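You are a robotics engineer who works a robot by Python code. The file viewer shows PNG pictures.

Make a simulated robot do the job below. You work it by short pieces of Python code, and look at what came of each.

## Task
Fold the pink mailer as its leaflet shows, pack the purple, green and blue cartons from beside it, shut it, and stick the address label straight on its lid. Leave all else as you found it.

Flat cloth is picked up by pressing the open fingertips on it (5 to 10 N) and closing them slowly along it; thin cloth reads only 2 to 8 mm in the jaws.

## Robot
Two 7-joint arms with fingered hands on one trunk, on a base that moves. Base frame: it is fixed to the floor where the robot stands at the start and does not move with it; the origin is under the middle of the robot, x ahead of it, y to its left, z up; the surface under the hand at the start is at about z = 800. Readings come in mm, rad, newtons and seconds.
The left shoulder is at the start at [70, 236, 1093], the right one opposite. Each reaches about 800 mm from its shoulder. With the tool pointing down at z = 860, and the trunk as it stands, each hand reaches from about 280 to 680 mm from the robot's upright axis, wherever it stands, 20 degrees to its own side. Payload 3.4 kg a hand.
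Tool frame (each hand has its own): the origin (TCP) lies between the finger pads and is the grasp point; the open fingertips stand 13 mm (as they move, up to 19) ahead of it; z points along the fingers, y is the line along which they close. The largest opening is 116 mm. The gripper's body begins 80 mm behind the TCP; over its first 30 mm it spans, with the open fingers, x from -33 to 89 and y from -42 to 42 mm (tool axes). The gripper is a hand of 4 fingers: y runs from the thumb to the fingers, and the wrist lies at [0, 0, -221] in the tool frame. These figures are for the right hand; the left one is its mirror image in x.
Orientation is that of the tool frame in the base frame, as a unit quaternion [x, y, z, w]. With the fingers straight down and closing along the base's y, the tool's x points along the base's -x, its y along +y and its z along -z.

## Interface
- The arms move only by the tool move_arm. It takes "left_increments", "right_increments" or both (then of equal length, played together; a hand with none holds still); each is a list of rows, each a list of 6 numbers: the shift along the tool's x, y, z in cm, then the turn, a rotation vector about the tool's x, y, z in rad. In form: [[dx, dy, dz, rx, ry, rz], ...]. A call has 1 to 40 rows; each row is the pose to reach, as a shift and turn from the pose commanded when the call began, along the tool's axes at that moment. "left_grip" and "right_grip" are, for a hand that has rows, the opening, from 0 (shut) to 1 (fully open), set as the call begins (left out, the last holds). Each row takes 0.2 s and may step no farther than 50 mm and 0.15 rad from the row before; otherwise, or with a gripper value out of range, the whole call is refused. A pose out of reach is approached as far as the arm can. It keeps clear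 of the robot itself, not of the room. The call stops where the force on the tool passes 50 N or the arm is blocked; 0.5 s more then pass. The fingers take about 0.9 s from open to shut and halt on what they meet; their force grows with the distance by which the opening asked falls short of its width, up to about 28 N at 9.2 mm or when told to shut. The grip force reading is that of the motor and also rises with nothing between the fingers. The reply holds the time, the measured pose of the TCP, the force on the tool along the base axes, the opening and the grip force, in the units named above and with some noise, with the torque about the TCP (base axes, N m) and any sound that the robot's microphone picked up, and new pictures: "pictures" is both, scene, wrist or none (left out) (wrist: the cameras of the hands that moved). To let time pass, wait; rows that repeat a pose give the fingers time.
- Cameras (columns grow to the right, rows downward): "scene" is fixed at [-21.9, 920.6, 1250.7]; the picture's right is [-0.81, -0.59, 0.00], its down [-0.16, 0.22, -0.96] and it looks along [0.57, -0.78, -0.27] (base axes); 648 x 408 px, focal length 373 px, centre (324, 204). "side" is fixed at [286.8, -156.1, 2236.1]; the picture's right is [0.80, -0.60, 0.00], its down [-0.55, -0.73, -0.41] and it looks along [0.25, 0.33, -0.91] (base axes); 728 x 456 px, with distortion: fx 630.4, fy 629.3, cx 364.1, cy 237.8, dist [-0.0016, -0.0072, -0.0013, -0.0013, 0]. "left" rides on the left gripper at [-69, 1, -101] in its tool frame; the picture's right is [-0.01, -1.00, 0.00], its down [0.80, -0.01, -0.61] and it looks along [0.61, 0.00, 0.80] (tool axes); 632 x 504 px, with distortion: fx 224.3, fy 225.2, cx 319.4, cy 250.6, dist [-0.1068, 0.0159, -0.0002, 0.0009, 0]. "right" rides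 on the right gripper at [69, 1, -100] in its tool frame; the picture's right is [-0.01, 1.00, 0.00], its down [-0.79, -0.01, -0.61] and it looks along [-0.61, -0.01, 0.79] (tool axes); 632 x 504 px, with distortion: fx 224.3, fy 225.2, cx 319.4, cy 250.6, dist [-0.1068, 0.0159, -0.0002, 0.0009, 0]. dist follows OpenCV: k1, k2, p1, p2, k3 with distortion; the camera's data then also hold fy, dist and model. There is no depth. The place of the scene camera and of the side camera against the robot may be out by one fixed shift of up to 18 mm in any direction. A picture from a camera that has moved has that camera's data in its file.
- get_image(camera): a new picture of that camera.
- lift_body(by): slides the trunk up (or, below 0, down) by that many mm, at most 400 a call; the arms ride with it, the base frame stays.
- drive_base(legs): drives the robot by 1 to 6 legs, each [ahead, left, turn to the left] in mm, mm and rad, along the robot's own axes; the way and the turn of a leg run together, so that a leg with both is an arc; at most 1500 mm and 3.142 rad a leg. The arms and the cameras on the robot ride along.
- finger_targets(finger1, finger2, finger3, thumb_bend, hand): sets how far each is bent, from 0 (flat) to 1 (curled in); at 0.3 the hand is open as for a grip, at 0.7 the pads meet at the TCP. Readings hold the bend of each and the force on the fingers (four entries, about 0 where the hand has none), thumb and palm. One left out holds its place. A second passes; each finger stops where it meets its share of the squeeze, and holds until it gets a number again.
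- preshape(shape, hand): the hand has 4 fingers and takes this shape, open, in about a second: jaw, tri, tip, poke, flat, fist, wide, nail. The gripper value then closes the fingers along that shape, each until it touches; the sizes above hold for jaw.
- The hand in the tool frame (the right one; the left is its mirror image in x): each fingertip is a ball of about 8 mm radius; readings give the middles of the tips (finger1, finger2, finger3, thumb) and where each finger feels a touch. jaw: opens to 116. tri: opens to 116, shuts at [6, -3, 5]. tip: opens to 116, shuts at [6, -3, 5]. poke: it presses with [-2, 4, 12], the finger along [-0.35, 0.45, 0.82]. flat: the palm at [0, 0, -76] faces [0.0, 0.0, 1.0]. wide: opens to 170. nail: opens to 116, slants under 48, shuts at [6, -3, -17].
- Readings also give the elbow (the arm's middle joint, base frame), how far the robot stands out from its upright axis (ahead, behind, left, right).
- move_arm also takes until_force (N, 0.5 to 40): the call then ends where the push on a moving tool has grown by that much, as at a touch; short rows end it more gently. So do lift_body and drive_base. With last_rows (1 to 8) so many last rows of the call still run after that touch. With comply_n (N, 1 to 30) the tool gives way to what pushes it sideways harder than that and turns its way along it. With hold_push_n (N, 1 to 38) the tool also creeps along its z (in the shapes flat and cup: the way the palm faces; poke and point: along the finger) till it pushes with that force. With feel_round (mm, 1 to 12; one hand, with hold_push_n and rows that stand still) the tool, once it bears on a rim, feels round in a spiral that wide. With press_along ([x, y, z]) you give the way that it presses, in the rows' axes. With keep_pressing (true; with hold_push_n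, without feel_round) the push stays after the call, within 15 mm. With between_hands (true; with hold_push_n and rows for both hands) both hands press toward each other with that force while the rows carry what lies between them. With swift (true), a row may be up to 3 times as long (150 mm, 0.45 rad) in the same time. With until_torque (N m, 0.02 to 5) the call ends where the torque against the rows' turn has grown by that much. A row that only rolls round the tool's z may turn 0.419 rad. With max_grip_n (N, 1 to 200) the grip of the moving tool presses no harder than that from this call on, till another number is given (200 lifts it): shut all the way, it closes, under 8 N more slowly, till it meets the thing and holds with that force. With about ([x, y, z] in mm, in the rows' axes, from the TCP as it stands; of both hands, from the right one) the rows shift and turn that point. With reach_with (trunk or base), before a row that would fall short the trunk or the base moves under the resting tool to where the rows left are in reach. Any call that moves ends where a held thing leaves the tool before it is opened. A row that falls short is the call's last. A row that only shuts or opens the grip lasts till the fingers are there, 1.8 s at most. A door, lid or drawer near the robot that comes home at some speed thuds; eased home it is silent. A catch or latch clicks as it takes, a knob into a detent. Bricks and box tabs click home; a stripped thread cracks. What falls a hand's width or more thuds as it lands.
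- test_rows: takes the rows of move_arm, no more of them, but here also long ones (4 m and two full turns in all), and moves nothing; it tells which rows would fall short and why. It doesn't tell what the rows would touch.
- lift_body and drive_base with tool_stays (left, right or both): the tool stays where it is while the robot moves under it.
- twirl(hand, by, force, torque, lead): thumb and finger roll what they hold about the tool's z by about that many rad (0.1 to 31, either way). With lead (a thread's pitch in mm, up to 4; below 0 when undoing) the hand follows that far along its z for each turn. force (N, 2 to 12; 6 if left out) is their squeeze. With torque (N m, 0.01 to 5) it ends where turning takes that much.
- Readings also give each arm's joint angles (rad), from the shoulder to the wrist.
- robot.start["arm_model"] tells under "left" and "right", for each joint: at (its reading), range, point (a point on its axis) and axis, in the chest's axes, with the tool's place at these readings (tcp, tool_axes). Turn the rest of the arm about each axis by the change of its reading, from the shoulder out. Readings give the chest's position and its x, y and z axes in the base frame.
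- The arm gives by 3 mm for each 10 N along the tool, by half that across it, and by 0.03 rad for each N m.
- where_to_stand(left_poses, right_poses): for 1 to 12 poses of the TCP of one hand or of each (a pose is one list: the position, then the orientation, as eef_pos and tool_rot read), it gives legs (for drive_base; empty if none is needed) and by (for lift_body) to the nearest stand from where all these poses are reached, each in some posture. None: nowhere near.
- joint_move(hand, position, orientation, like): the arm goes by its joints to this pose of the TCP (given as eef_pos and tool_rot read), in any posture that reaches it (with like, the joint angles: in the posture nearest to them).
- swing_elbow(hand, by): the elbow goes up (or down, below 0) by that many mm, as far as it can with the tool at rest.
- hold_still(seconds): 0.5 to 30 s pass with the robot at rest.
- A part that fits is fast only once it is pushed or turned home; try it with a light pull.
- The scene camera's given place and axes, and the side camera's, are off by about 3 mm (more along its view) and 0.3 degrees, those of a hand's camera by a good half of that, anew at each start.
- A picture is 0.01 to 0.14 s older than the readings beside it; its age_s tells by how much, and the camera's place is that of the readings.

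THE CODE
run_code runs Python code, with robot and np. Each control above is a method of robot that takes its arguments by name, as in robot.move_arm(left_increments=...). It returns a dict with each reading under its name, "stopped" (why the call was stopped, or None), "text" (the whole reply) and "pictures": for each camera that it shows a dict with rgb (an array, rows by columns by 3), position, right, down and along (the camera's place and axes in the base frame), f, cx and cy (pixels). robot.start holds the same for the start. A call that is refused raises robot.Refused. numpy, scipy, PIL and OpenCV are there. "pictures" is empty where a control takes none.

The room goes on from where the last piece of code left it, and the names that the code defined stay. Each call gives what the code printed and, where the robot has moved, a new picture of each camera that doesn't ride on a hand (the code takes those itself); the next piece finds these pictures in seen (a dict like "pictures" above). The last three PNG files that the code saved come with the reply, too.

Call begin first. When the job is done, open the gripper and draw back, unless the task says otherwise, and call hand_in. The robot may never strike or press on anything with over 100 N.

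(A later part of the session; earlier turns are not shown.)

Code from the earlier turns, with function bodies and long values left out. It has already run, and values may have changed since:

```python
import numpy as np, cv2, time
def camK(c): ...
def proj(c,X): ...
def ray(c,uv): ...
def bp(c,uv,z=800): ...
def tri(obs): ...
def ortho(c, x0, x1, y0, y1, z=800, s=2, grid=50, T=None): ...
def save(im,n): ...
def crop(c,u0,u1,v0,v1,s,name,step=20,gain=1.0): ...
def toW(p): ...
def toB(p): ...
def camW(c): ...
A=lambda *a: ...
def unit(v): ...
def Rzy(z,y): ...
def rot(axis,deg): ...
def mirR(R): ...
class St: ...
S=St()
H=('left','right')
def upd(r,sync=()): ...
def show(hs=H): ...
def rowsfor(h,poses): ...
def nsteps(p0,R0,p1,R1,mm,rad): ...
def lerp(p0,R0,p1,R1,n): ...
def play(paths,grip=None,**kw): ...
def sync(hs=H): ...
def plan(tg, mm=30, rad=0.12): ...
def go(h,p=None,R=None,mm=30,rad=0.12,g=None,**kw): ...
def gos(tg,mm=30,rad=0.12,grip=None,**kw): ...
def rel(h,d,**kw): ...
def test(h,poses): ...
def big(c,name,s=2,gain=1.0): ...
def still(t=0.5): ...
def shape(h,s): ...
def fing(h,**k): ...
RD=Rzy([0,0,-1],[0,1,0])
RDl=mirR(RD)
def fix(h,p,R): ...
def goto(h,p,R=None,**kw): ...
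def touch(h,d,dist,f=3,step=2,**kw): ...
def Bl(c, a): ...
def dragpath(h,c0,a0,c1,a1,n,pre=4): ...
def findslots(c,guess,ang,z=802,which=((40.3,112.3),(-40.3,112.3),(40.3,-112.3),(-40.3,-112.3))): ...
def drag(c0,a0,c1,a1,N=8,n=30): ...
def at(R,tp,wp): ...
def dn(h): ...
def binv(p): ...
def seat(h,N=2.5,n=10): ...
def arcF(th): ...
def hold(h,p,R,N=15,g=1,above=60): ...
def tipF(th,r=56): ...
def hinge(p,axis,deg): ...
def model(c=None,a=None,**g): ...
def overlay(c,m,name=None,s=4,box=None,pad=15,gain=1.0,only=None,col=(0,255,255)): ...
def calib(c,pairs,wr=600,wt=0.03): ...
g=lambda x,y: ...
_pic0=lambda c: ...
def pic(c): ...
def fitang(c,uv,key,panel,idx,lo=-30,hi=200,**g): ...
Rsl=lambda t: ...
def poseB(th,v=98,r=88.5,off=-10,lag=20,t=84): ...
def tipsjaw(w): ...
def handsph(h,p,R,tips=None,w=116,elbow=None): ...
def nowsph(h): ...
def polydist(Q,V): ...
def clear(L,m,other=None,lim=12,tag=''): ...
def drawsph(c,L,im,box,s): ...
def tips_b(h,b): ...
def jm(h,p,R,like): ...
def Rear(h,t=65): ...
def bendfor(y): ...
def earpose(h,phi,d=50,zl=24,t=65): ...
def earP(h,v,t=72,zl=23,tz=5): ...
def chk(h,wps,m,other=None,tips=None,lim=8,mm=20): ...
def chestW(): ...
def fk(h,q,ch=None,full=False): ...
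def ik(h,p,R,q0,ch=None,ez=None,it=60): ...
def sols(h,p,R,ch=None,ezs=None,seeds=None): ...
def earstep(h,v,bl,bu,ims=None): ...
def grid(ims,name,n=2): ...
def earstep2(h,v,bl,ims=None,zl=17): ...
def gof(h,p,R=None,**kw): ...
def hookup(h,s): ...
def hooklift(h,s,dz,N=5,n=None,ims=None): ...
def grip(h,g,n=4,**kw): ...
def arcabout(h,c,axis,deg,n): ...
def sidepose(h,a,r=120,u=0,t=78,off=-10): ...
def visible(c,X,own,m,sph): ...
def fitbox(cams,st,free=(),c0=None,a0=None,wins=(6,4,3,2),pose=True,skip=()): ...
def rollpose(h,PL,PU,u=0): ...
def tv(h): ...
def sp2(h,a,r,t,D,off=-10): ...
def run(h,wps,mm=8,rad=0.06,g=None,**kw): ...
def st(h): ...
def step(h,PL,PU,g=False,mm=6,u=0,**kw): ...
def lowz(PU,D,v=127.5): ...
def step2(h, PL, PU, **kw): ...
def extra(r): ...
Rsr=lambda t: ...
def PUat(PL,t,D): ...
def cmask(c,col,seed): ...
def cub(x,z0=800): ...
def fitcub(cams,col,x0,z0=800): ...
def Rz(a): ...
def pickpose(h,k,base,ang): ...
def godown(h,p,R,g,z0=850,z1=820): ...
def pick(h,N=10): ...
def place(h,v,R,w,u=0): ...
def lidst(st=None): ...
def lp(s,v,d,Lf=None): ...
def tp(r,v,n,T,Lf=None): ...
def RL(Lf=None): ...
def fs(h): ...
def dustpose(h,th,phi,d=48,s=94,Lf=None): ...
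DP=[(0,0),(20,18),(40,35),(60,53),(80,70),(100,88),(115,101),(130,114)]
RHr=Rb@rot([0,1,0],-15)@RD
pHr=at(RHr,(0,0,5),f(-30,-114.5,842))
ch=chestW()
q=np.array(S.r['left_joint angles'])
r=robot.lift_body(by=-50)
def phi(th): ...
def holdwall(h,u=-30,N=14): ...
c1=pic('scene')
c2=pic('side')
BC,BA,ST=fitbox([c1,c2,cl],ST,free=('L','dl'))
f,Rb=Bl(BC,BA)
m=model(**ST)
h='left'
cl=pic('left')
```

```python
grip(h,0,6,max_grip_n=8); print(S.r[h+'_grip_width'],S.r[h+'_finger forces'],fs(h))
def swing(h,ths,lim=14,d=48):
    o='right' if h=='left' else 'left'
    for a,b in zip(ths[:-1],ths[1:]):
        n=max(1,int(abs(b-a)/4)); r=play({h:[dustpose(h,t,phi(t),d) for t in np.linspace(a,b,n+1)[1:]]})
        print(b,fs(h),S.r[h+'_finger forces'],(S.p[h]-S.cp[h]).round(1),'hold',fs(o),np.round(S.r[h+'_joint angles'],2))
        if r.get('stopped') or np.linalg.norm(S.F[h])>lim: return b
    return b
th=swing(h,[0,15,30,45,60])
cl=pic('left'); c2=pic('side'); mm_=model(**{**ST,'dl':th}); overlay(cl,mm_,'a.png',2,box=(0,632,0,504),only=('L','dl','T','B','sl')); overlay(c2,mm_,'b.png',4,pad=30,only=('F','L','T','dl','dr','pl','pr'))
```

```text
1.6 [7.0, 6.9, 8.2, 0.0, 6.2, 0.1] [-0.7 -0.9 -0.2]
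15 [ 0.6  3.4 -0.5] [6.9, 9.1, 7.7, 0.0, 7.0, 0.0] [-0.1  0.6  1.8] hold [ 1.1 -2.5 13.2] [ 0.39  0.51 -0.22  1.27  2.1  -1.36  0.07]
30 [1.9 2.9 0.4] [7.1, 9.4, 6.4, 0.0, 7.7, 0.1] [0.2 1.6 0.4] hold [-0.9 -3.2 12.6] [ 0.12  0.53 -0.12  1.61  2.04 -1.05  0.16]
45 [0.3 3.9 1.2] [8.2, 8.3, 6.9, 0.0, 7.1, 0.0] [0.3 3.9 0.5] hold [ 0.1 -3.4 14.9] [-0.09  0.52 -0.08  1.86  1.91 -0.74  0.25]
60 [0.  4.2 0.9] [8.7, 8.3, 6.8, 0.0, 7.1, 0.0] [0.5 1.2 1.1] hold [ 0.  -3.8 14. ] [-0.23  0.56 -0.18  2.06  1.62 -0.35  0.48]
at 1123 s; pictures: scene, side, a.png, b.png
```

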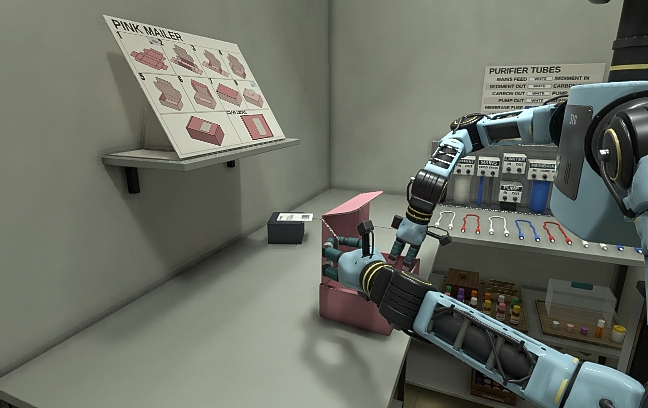

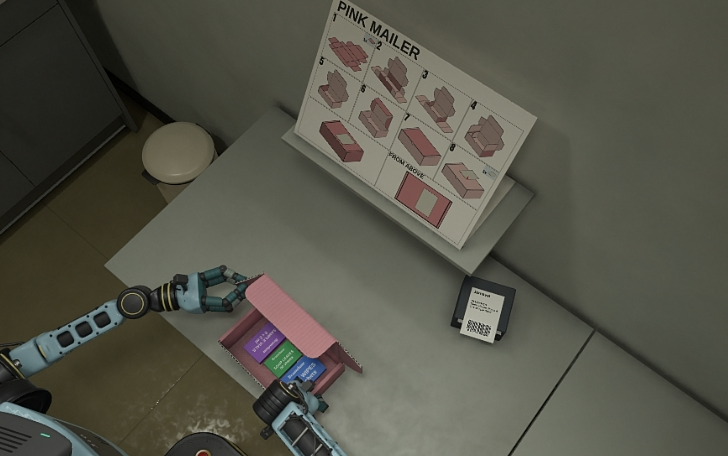

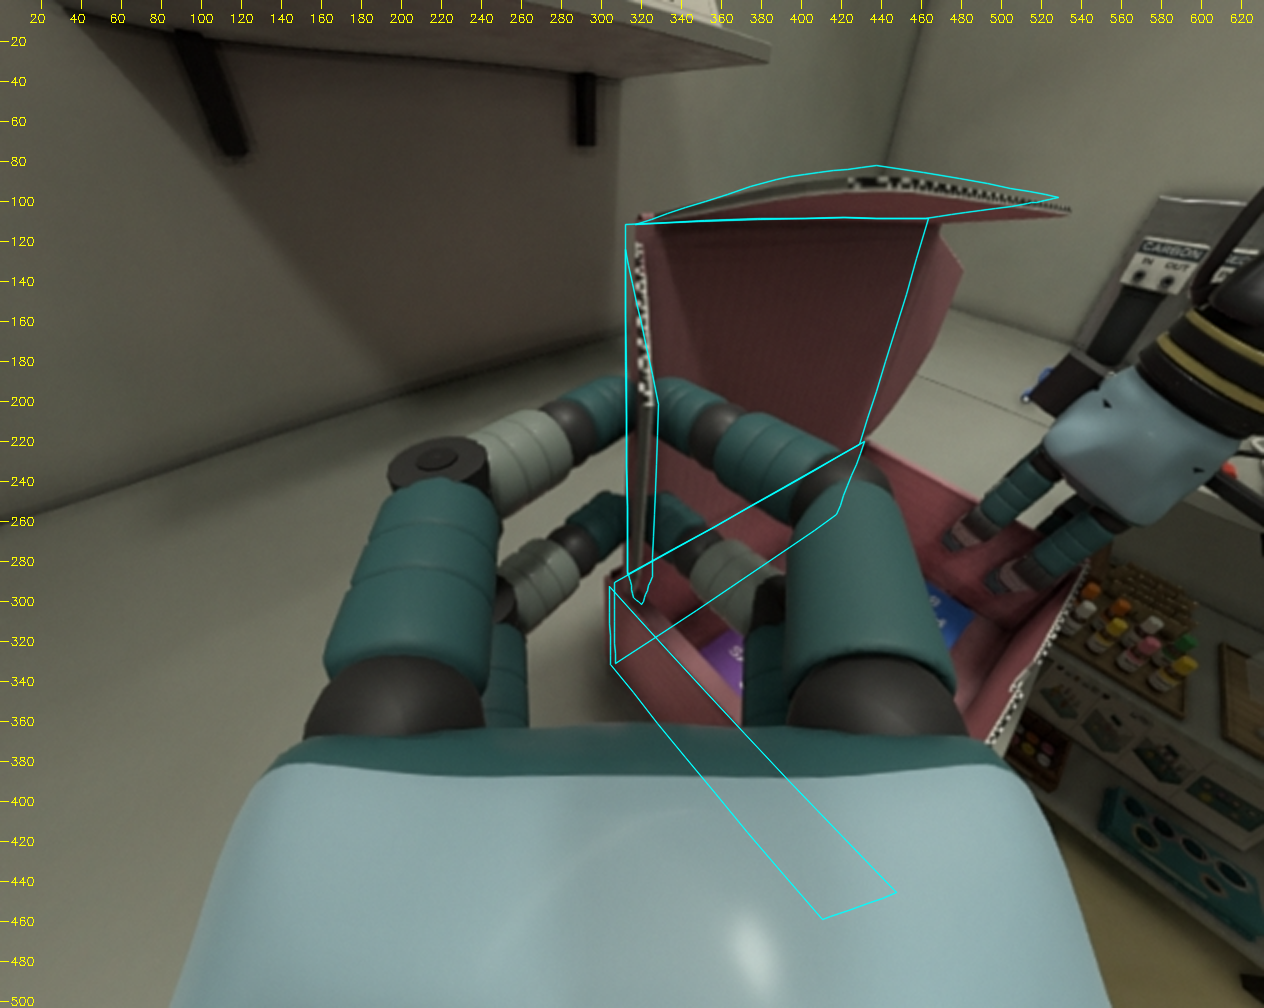

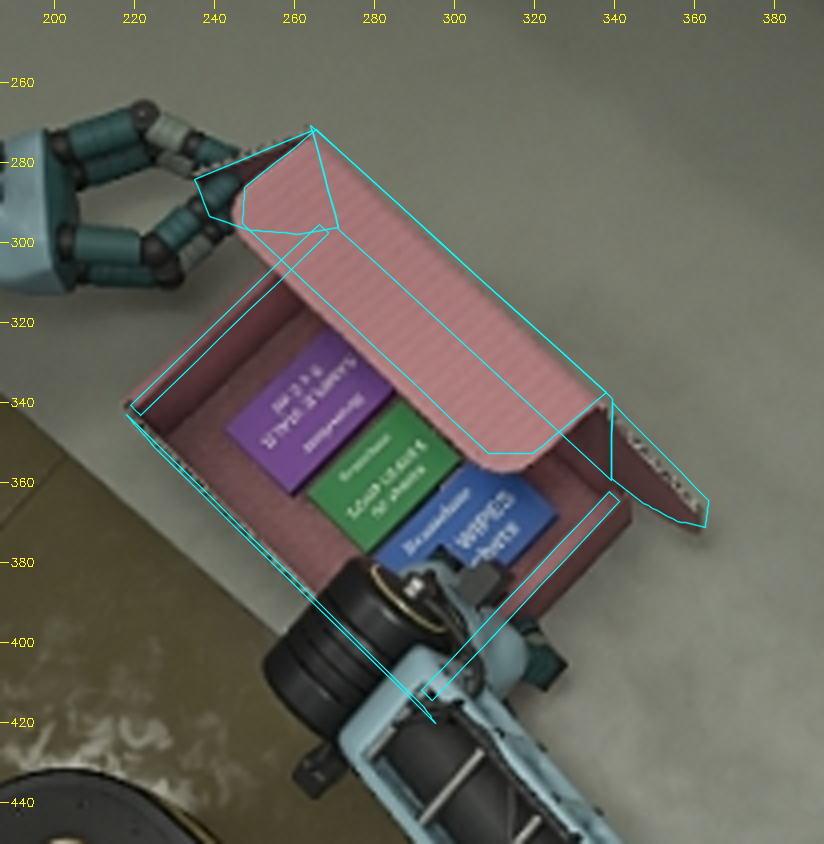

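```python
th=swing(h,[60,70,80,90,105,120])
def dfit(h,th):
    k='dl' if h=='left' else 'dr'; cs=[pic('scene'),pic('side'),pic(h)]
    bc,ba,s_=fitbox(cs,{**ST,k:th},free=('L',k,'T'),wins=(8,6,4,3,2)); mm_=model(bc,ba,**s_)
    overlay(cs[2],mm_,'a.png',2,box=(0,632,0,504),only=('L',k,'T','B','s'+k[1])); overlay(cs[1],mm_,'b.png',4,pad=30,only=('F','L','T','dl','dr','pl','pr')); return bc,ba,s_
bc,ba,st_=dfit(h,th-4)
```

```text
70 [1.  3.3 1.5] [8.4, 8.1, 7.7, 0.0, 6.1, 0.1] [ 1.   1.5 -0.4] hold [-1.  -3.2 13.6] [-0.31  0.4  -0.18  2.15  1.08 -0.29  0.84]
80 [0.9 2.7 0.5] [8.3, 8.2, 7.9, 0.0, 5.9, 0.1] [-0.3 -0.1  1.3] hold [ 1.  -2.8 14.3] [-0.4   0.08 -0.16  2.2   0.75 -0.35  0.87]
90 [0.2 2.6 0. ] [8.5, 7.7, 7.7, 0.0, 6.0, 0.1] [-0.6  1.3  1.2] hold [ 0.3 -3.2 13.6] [-0.47 -0.15 -0.21  2.2   0.44 -0.29  0.92]
105 [1.  2.5 0.6] [7.8, 7.6, 7.5, 0.0, 5.7, 0.0] [-0.3  0.2  1.6] hold [ 1.5 -2.5 13.6] [-0.45 -0.16 -0.42  2.13 -1.12 -0.33  2.35]
120 [-0.8  2.1  2. ] [7.8, 8.4, 7.3, 0.1, 6.0, 0.0] [-0.2  0.3  0.8] hold [ 0.1 -2.1 13.2] [-0.28 -0.12 -0.61  1.97 -1.52 -0.75  2.75]
fit [385.14  -5.32  -4.65] {'L': -1.3, 'dl': 118.6, 'T': 75.7} n [597, 288, 186] med 0.53
at 1131 s; pictures: scene, side, a.png, b.png
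```

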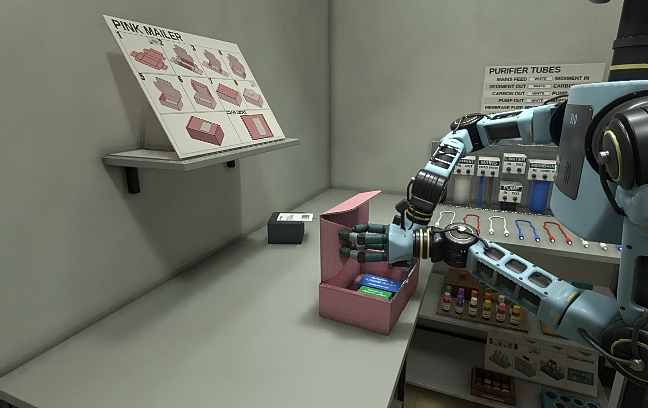

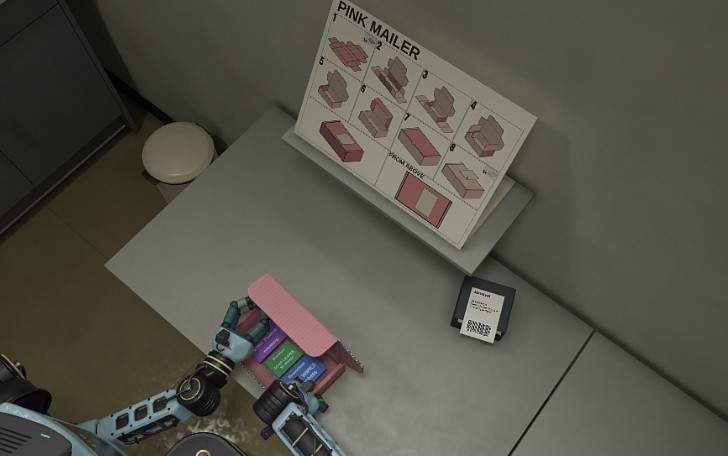

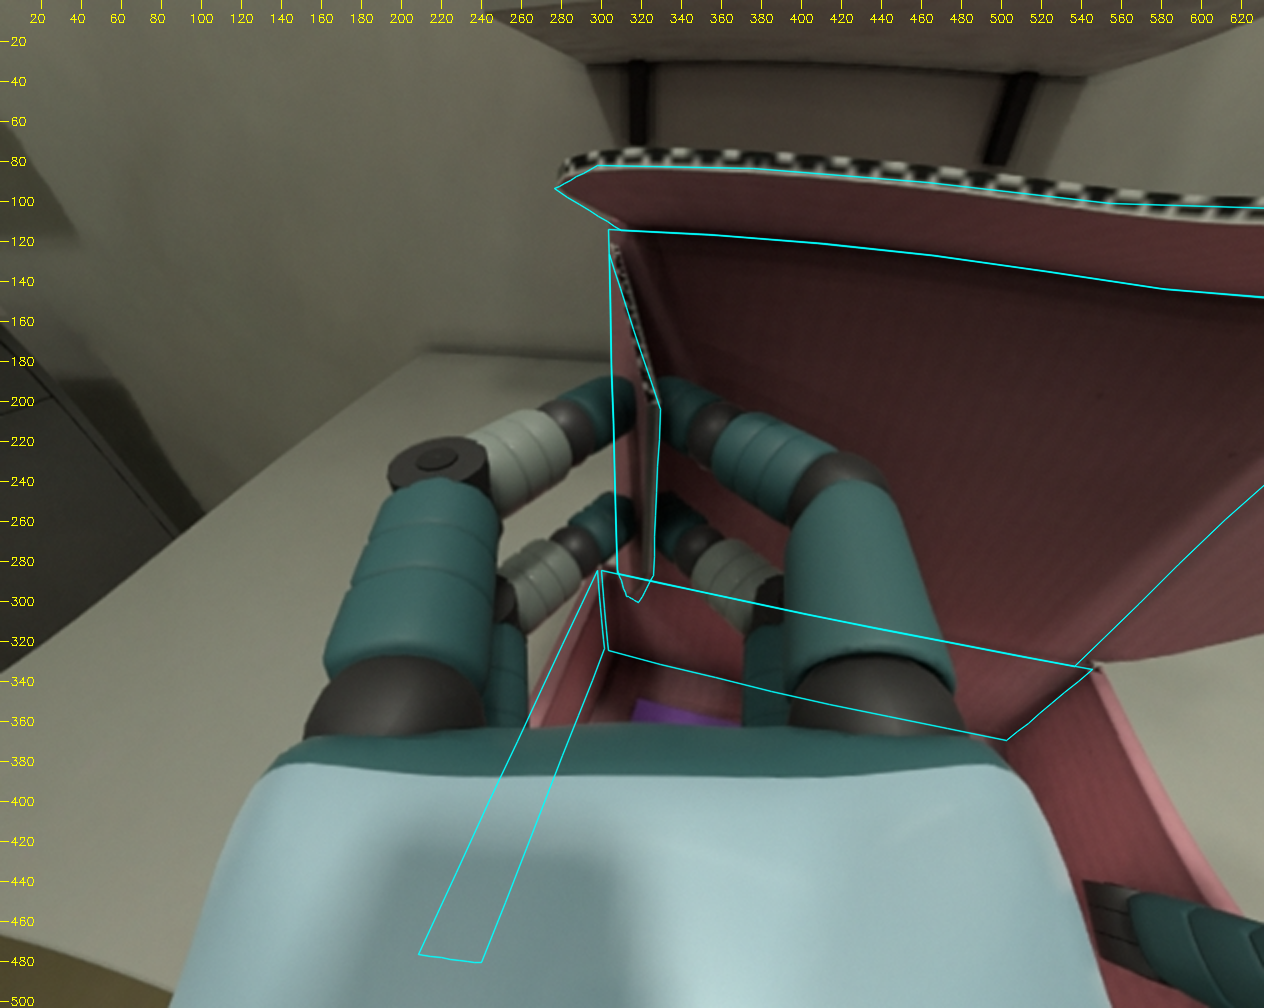

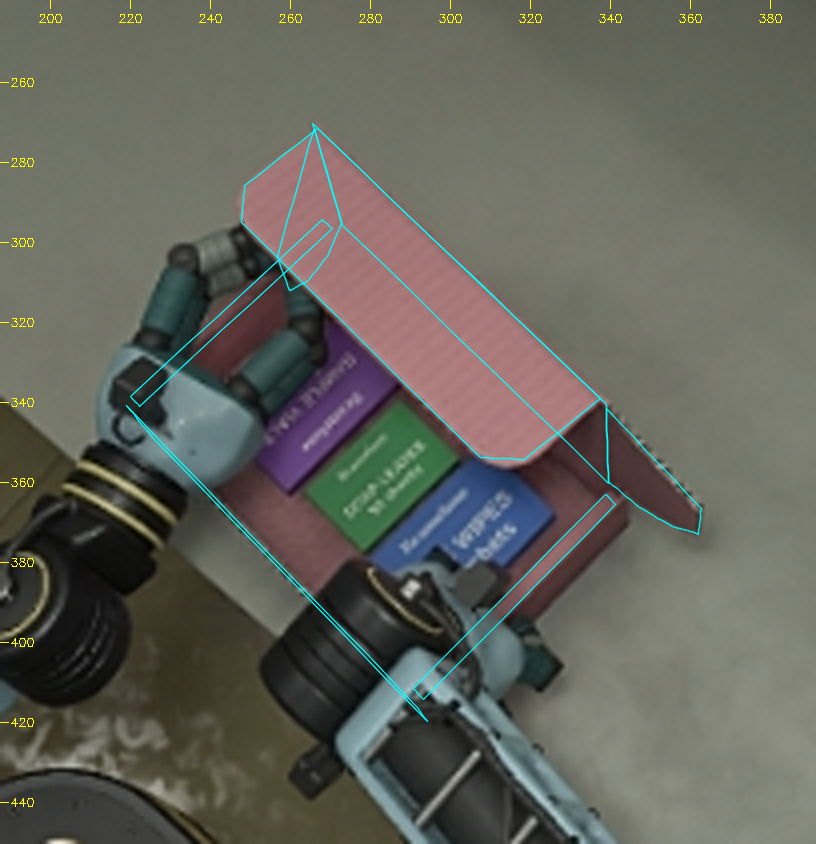

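```python
def phi(th): return th*0.87 if th<=120 else 104.4+(th-120)*0.6
th=swing(h,[120,129,137])
if th==137 and not S.r.get('stopped'):
    bc,ba,st_=dfit(h,133)
    th=swing(h,[137,120,107,97])
    grip(h,0.12,3,max_grip_n=200); grip(h,0.35,3); print(S.r[h+'_finger forces'])
    bc,ba,st_=dfit(h,93)
```

```text
129 [0.2 2.8 2.5] [8.8, 8.0, 8.2, 0.0, 5.5, 0.0] [-0.2  0.4  0.2] hold [ 0.1 -2.6 13.3] [-0.15 -0.09 -0.71  1.87 -1.53 -0.98  2.8 ]
137 [-1.   2.8  0.2] [8.1, 8.6, 7.9, 0.1, 5.8, 0.0] [-0.9  0.1  1.2] hold [-0.3 -2.1 13.7] [-0.04 -0.1  -0.78  1.78 -1.52 -1.15  2.84]
fit [386.52  -6.54  -5.09] {'L': -1.8, 'dl': 129.2, 'T': 76.5} n [625, 281, 117] med 0.53
120 [0.6 0.7 0.3] [8.7, 6.3, 8.0, 0.0, 5.6, 0.0] [-0.4  0.1  0.6] hold [-1.3 -0.9 14. ] [-0.13  0.07 -0.75  1.97 -1.38 -0.98  2.79]
107 [ 0.7  0.9 -0.9] [8.3, 6.9, 8.6, 0.0, 6.1, 0.1] [-0.3  1.4  1.1] hold [ 0.2 -1.8 13.6] [-0.17  0.28 -0.7   2.12 -1.16 -0.8   2.76]
97 [0.8 0.9 0. ] [7.6, 7.3, 8.4, 0.1, 5.7, 0.1] [0.3 1.4 0.8] hold [-1.1 -1.6 13.4] [-0.21  0.39 -0.6   2.18 -0.99 -0.62  2.72]
[0.0, 0.0, 0.0, 0.0, 0.0, 0.0]
fit [385.39  -5.39  -4.78] {'L': -0.7, 'dl': 92.6, 'T': 76.4} n [552, 306, 254] med 0.46
at 1140 s; pictures: scene, side, a.png, b.png
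```

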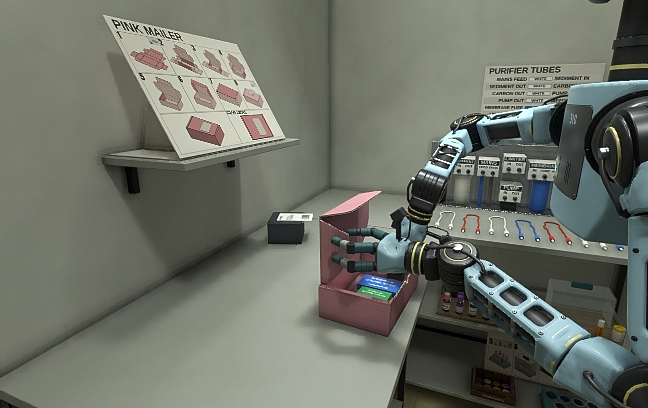

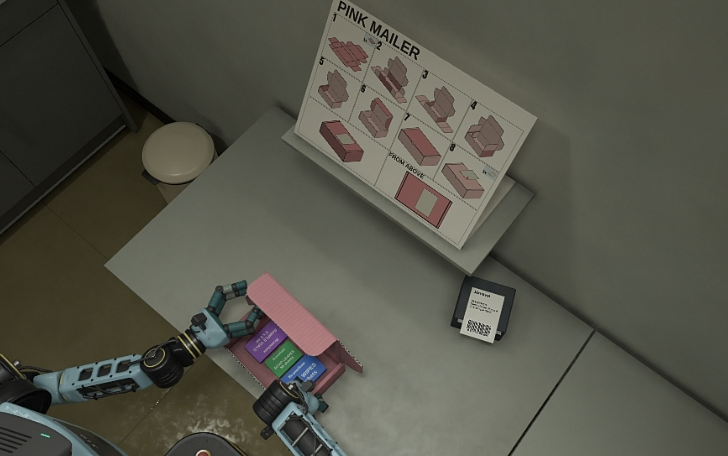

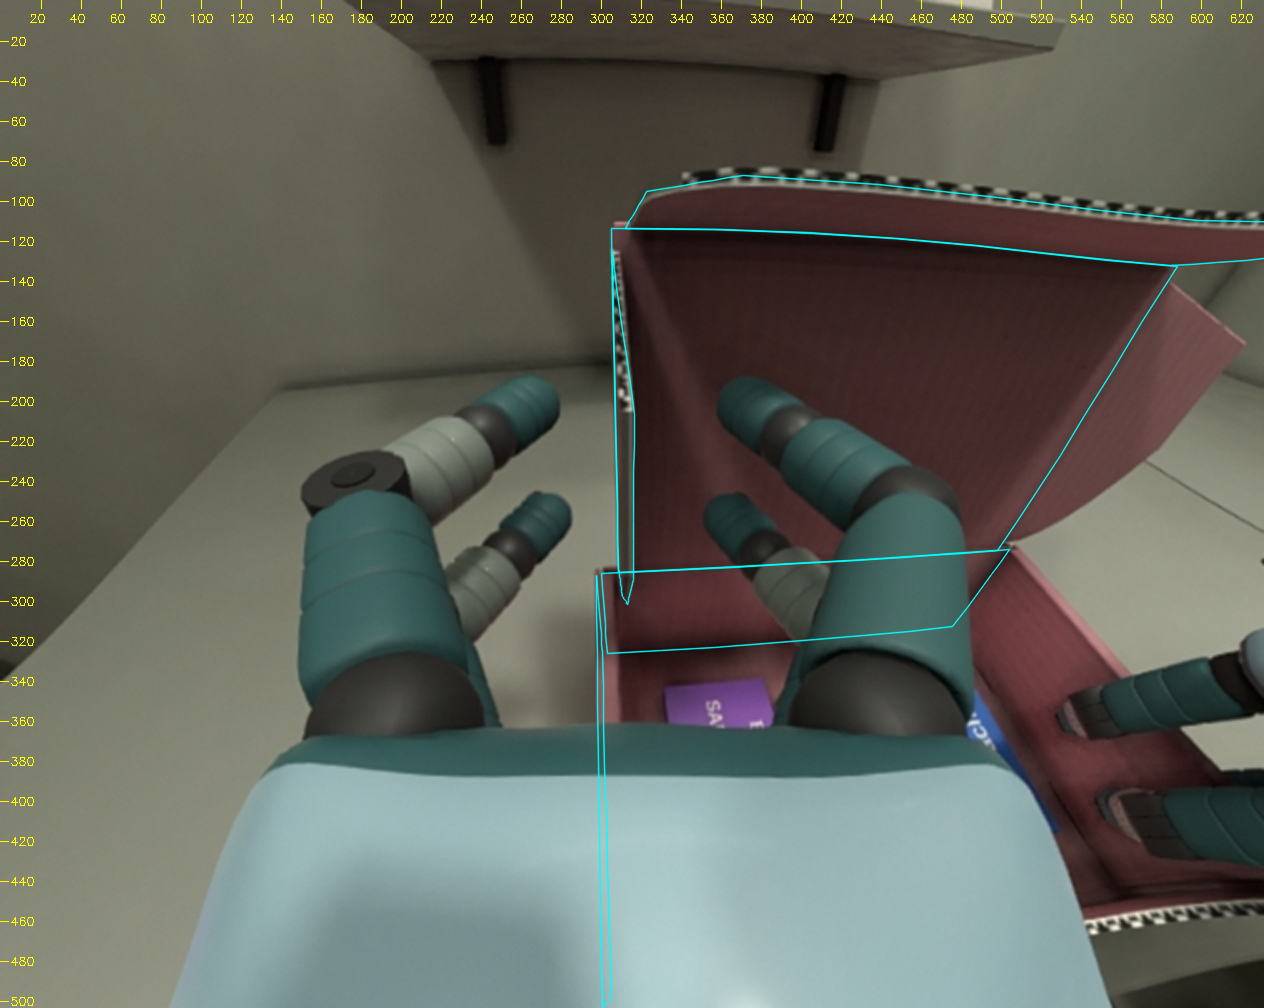

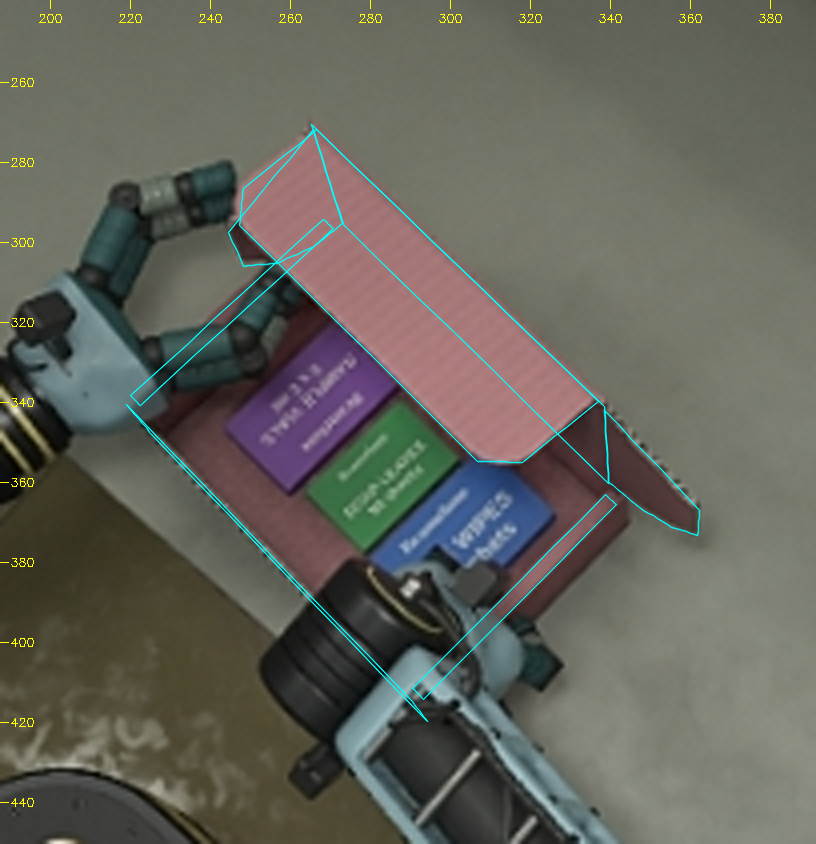

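```python
BC,BA=bc,ba; ST.update(L=st_['L'],T=76.4,dl=92); f,Rb=Bl(BC,BA); m=model(**ST)
go(h,*dustpose(h,92,phi(92)),mm=4); grip(h,0,6,max_grip_n=8); print(S.r[h+'_finger forces'],fs(h))
th=swing(h,[92,105,120,131,139])
if th==139 and not S.r.get('stopped'):
    bc,ba,st_=dfit(h,134)
    th=swing(h,[139,120,108,98])
    grip(h,0.12,3,max_grip_n=200); grip(h,0.35,3); print(S.r[h+'_finger forces'])
    bc,ba,st_=dfit(h,95)
```

```text
[7.4, 7.2, 5.1, 0.0, 8.7, 0.0] [1.5 1.4 0.3]
105 [0.2 1.1 0. ] [7.8, 7.1, 5.4, 0.0, 8.6, 0.0] [-0.9  2.8  1.1] hold [ 0.3 -1.7 13.3] [-0.3   0.14 -0.54  2.12 -1.17 -0.54  2.66]
120 [-2.2  0.3  2.8] [7.5, 8.2, 5.5, 0.1, 8.5, 0.0] [ 1.2  2.8 -0.4] hold [ 1.5 -1.2 16.3] [-0.27 -0.08 -0.61  1.97 -1.52 -0.73  2.79]
131 [-0.7  3.5  0.8] [8.5, 7.5, 5.3, 0.1, 8.3, 0.0] [-1.5  1.2  0.5] hold [-0.2 -1.7 13.6] [-0.16 -0.09 -0.7   1.86 -1.56 -0.95  2.84]
139 [0.9 4.  2.2] [8.5, 7.6, 5.1, 0.0, 8.1, 0.1] [-0.8  0.2  1.5] hold [-1.2 -3.7 13.6] [-0.05 -0.1  -0.77  1.76 -1.55 -1.13  2.87]
fit [387.37  -6.51  -5.46] {'L': -0.6, 'dl': 132.6, 'T': 76.0} n [622, 290, 111] med 0.53
120 [ 1.5  1.9 -0.4] [8.1, 6.4, 5.3, 0.0, 8.2, 0.1] [0.3 0.6 0.4] hold [-0.4 -3.1 13.9] [-0.13  0.09 -0.74  1.96 -1.39 -0.94  2.82]
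108 [0.6 0.6 1. ] [7.3, 6.9, 5.1, 0.0, 8.9, 0.0] [-0.3  1.9  0.6] hold [-0.6 -1.9 14.1] [-0.17  0.27 -0.68  2.09 -1.2  -0.76  2.79]
98 [ 0.6  0.  -0.1] [7.5, 6.9, 5.0, 0.1, 9.3, 0.1] [-0.2  1.8 -0.5] hold [-1.9 -1.4 13. ] [-0.21  0.39 -0.6   2.15 -1.05 -0.58  2.77]
[0.0, 0.0, 0.0, 0.0, 0.0, 0.0]
fit [386.    -4.36  -5.25] {'L': -0.2, 'dl': 95.3, 'T': 76.4} n [514, 304, 256] med 0.56
at 1154 s; pictures: scene, side, a.png, b.png
```

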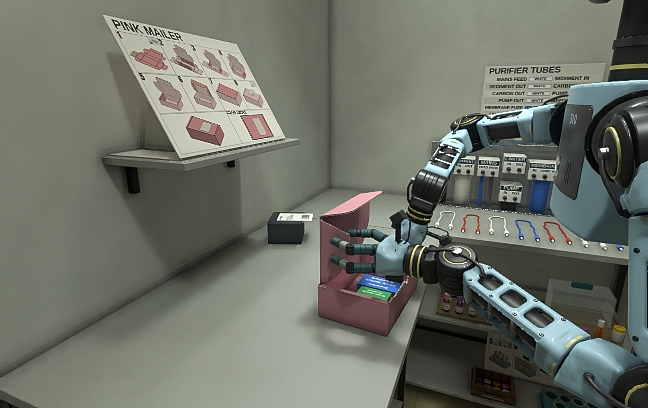

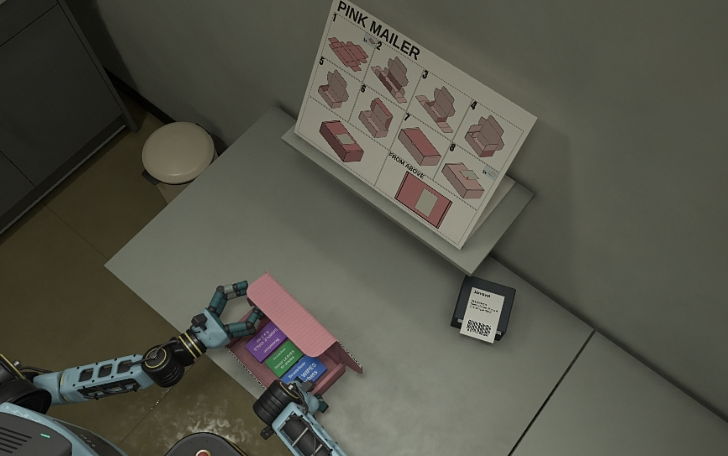

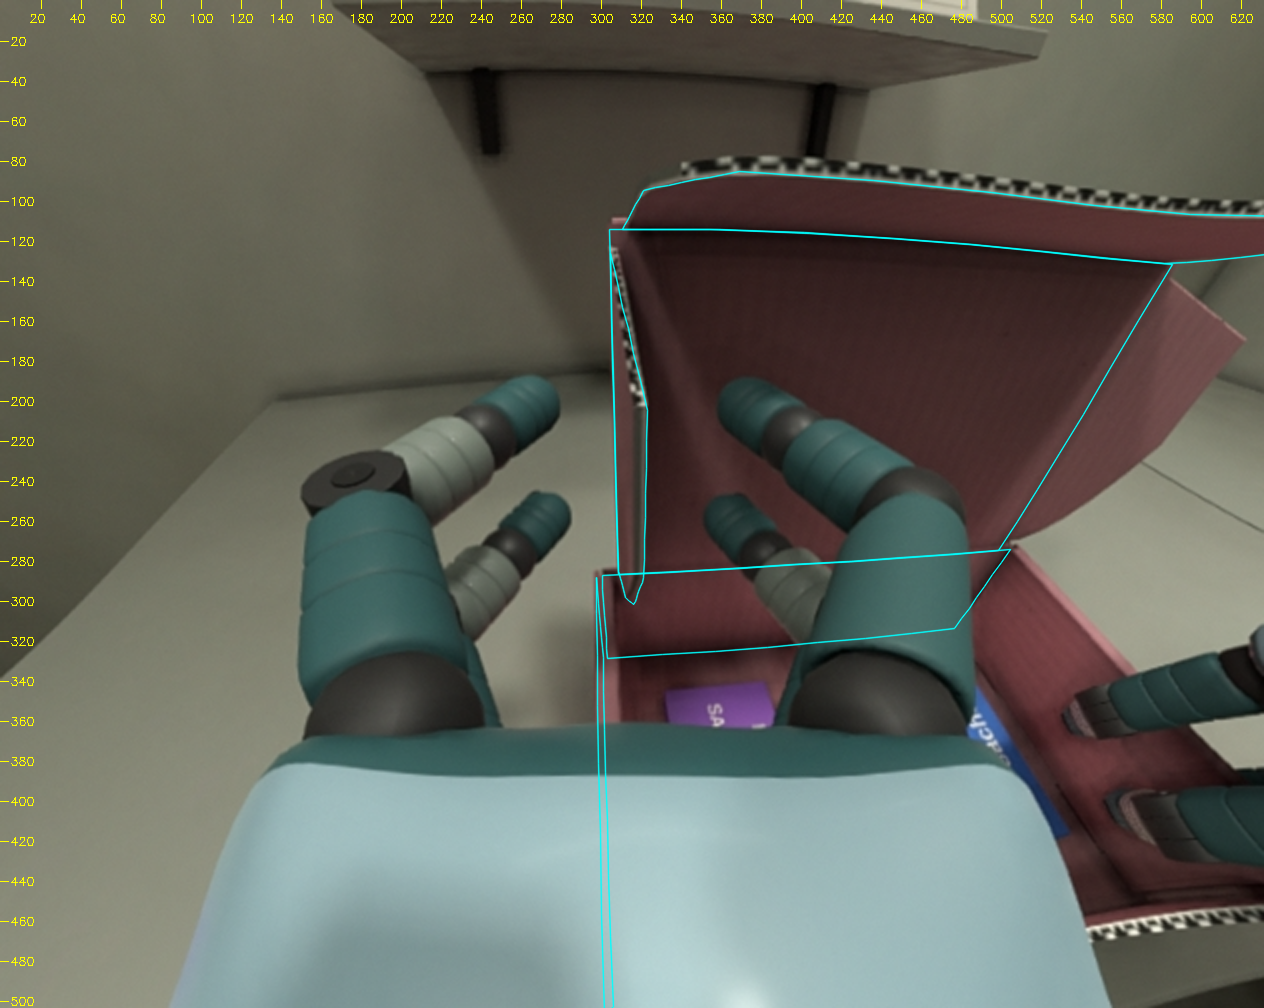

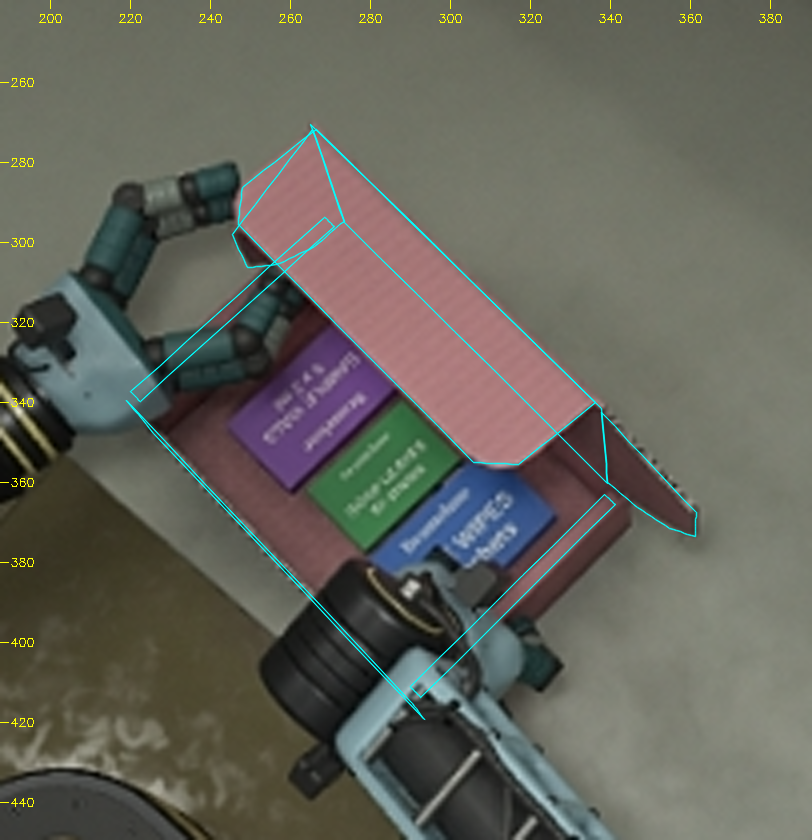

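```python
BC,BA=bc,ba; ST.update(L=st_['L'],T=76.4,dl=95); f,Rb=Bl(BC,BA); m=model(**ST)
h='left'; gof(h,S.cp[h]-S.cR[h][:,2]*50,mm=12); show(h)
h='right'; play({h:[(S.cp[h],S.cR[h])]*4},hold_push_n=1,press_along=dn(h)); grip(h,0.35,3,max_grip_n=200); sync(h)
gof(h,S.p[h]-S.R[h][:,2]*65,mm=12); gof(h,A(330,-290,980),Rb@RD); show(h)
h='left'
R1=dustpose(h,40,40)[1]
wps=[(A(350,200,985),S.cR[h]),(A(380,270,990),R1),(A(400,270,990),dustpose(h,0,0)[1])]
test(h,wps); chk(h,wps,m,nowsph('right'),lim=20)
```

```text
left p [372.6 101.3 969.2] err [ 1.   0.3 -1.1] z [ 0.99 -0.17 -0.02] y [ 0.17  0.99 -0.  ] F [-0.1  0.6  0.1] w 40.7 ff [0.0, 0.0, 0.0, 0.0, 0.0, 0.0]
    q [-0.49  0.3  -0.49  2.28 -1.18 -0.43  2.73] elb [-102.  305.  961.] bend [0.56, 0.56, 0.56, 0.56] t 1155.1
right p [ 331.8 -288.7  981.2] err [1.8 1.3 1.2] z [-0.  0. -1.] y [0.1 1.  0. ] F [ 0.1 -0.8 -0.7] w 41.4 ff [0.0, 0.0, 0.0, 0.0, 0.1, 0.0]
    q [ 1.65  1.29 -1.67  2.11  1.58 -1.54 -0.66] elb [ 100. -491. 1214.] bend [0.56, 0.56, 0.56, 0.55] t 1161.2
every row is in reach
left fingertips at the last pose, as now bent (base frame): [[321.0, 496.0, 1008.0], [321.0, 495.0, 970.0], [265.0, 489.0, 971.0], [266.0, 489.0, 1009.0]]
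chk n=19:
at 1161 s; pictures: scene, side
```

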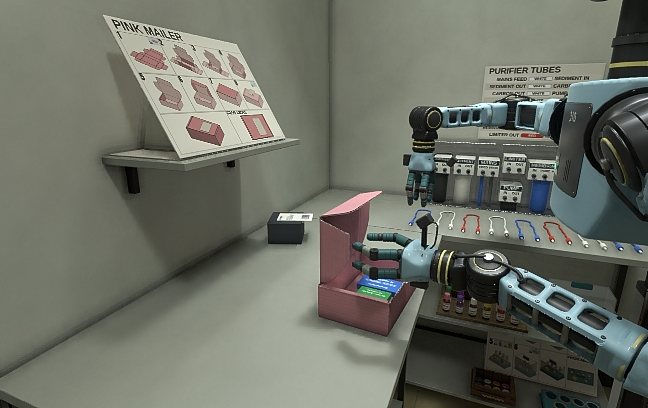

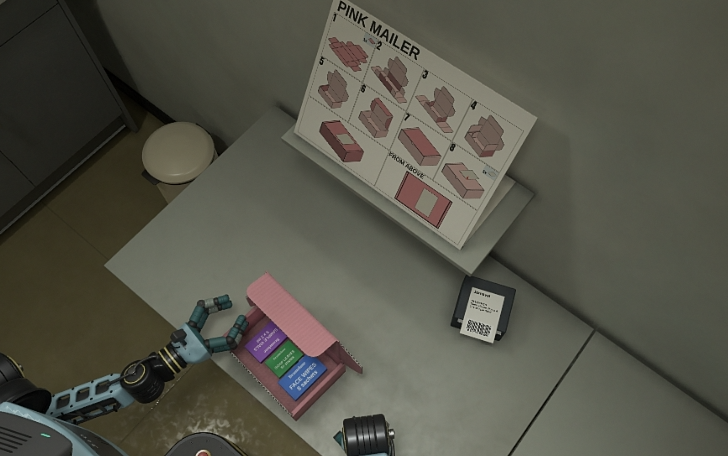

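```python
gos({h:wps}); show(h)
h='right'; Rsr=lambda t: Rb@rot([1,0,0],t)@RD
upd(robot.swing_elbow(hand=h,by=-150)); sync(h); show(h)
go(h,A(380,-290,985),Rsr(35)); upd(robot.swing_elbow(hand=h,by=-90)); sync(h); show(h)
w2=[(A(410,-270,975),Rsr(88)),(dustpose(h,0,0,d=135)[0],rot(Rb[:,1],45)@Rsr(90)),dustpose(h,0,0,d=110)]
print((rot(Rb[:,1],90)@Rsr(90)).round(2),dustpose(h,0,0)[1].round(2))
test(h,w2+[dustpose(h,t,phi(t)) for t in range(0,141,5)]); chk(h,w2,m,None,lim=20)
```

```text
left p [400.5 270.1 988.1] err [ 0.5  0.1 -1.9] z [-0.09 -1.    0.  ] y [ 1.   -0.09 -0.02] F [ 0.5 -0.7 -0.7] w 41.0 ff [0.1, 0.1, 0.0, 0.0, 0.0, 0.0]
    q [ 0.61  0.85 -0.58  0.98 -0.6   1.78  2.97] elb [ 126.  432. 1062.] bend [0.56, 0.56, 0.56, 0.56] t 1165.1
right p [ 331.1 -287.9  982.9] err [0. 0. 0.] z [-0.  0. -1.] y [0.1 1.  0. ] F [-0.5  0.5  0.3] w 41.4 ff [0.1, 0.0, 0.0, 0.0, 0.0, 0.1]
    q [ 0.57  1.   -0.41  2.11  1.26 -2.   -0.72] elb [ 107. -458. 1086.] bend [0.56, 0.56, 0.56, 0.55] t 1166.8
right p [ 379.1 -291.3  981.6] err [0. 0. 0.] z [ 0.06  0.57 -0.82] y [0.07 0.82 0.57] F [0.2 0.1 0.4] w 41.6 ff [0.0, 0.0, 0.1, 0.1, 0.0, 0.1]
    q [ 0.35  0.64  0.14  1.78  1.34 -2.   -1.13] elb [ 102. -404. 1012.] bend [0.56, 0.56, 0.56, 0.55] t 1169.9
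[[-0.    1.    0.09]
 [-0.   -0.09  1.  ]
 [ 1.    0.    0.  ]] [[ 0.02  1.    0.09]
 [-0.   -0.09  1.  ]
 [ 1.   -0.02  0.  ]]
every row is in reach
right fingertips at the last pose, as now bent (base frame): [[392.0, 135.0, 986.0], [391.0, 136.0, 948.0], [409.0, 189.0, 947.0], [409.0, 191.0, 984.0]]
chk n=22:
at 1170 s; pictures: scene, side
```

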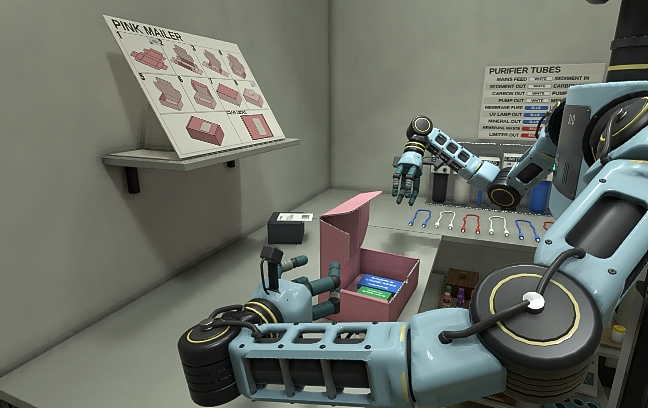

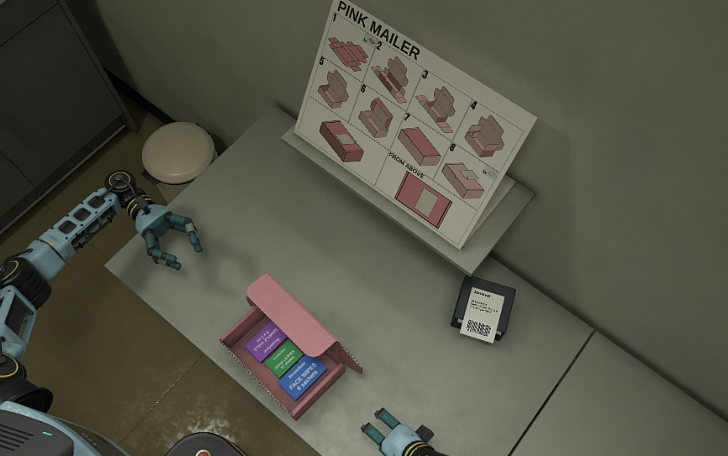

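```python
gos({'right':w2}); show('right')
h='left'; RH=Rb@rot([0,1,0],-15)@RDl; pH=at(RH,(0,0,5),f(-38,114.5,842))
w3=[(A(380,280,985),Rb@Rsl(88)),(A(340,270,980),Rb@Rsl(40)),(A(320,240,960),RH)]
r=test(h,w3+[(pH-RH[:,2]*90,RH),(pH,RH)]); chk(h,w3+[(pH-RH[:,2]*90,RH),(pH-RH[:,2]*30,RH)],m,None,lim=25)
clear(handsph(h,pH,RH,w=8),m,None,lim=25)
if 'every row' in r['text']: gos({h:w3}); show(h)
```

```text
right p [ 443.5 -231.   967.6] err [-0.7  1.6 -0.2] z [ 0.09  1.   -0.  ] y [ 1.   -0.09 -0.02] F [ 1.  -0.2  0.4] w 41.6 ff [0.0, 0.1, 0.0, 0.0, 0.0, 0.0]
    q [ 0.45  0.52 -0.04  1.04  2.05 -1.7  -0.01] elb [ 127. -373. 1005.] bend [0.56, 0.56, 0.56, 0.55] t 1174.8
every row is in reach
left fingertips at the last pose, as now bent (base frame): [[274.0, 304.0, 837.0], [311.0, 309.0, 847.0], [303.0, 365.0, 848.0], [266.0, 359.0, 838.0]]
chk n=38: mid0/F:1@37 tip0/F:4@37 tip1/pl:14@37 tip1/il:14@37 tip0/il:15@37 tip0/pl:15@37 tip2/pl:16@37 tip2/sl:16@37 tip3/sl:16@37 tip3/pl:17@37
 prox0/F:-2 mid0/F:-1 tip1/il:-1 tip0/il:-1 tip3/sl:-1 tip2/sl:-1 tip2/eFl:2 tip3/eFl:2 mid1/il:2 mid0/il:3 mid2/sl:3 mid3/sl:3
left p [320.  240.6 959.4] err [-0.   0.6 -0.6] z [ 0.26 -0.03 -0.97] y [-0.09 -1.    0.  ] F [-0.2  0.4 -0.4] w 41.2 ff [0.0, 0.1, 0.0, 0.0, 0.0, 0.0]
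    q [ 0.53  1.19 -0.6   2.4  -2.03  1.62  2.46] elb [  80.  481. 1115.] bend [0.56, 0.56, 0.56, 0.56] t 1180.9
at 1181 s; pictures: scene, side
```

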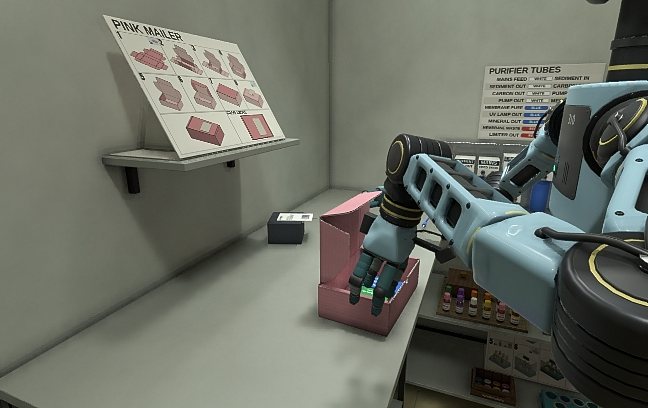

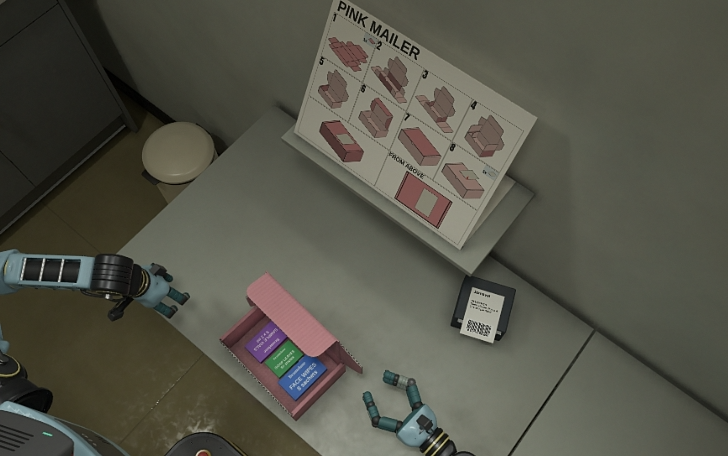

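```python
cr=pic('right'); cl=pic('left'); c2=pic('side')
BC,BA,ST=fitbox([c2,cr,cl],ST,free=('L','dr')); f,Rb=Bl(BC,BA); m=model(**ST)
RH=Rb@rot([0,1,0],-15)@RDl; pH=at(RH,(0,0,5),f(-30,114.5,842))
res=clear(handsph(h,pH,RH,w=8),{k:m[k] for k in ('F','dl','T','L')},None,lim=40)
if min(res.values())>4:
    holdwall('left',u=-30)
cr=pic('right'); c1=pic('scene'); c2=pic('side')
BC,BA,ST=fitbox([c2,cr],ST,free=('L','dr')); f,Rb=Bl(BC,BA); m=model(**ST)
h='right'; goto(h,*dustpose(h,0,0,d=75),mm=10); goto(h,*dustpose(h,0,0),mm=6)
cr=pic(h); overlay(cr,m,'a.png',2,box=(0,632,0,504),only=('L','dr','T','B','sr'))
```

```text
fit [387.39  -6.22  -5.23] {'L': 0.3, 'dr': -0.5} n [545, 527, 354] med 0.57
 prox0/F:6 mid0/F:7 box/dl:17 tip0/F:19 tip3/F:21 mid3/F:21 tip0/table:29 tip3/table:29 prox3/F:30 mid0/table:34 mid3/table:34 palm/dl:34
chk n=9: 
left F [ 0.8  1.9 13.7] err [0. 0. 0.] w 8.7 ff [18.9, 19.3, 20.2, 0.0, 19.6, 0.0] tips [[-49.5, 106.6, 36.9], [-12.7, 106.0, 47.1], [-11.6, 125.3, 46.6], [-49.1, 125.9, 37.9]]
fit [385.84  -4.97  -5.65] {'L': -0.1, 'dr': -0.5} n [454, 524] med 0.64
at 1196 s; pictures: scene, side, a.png
```

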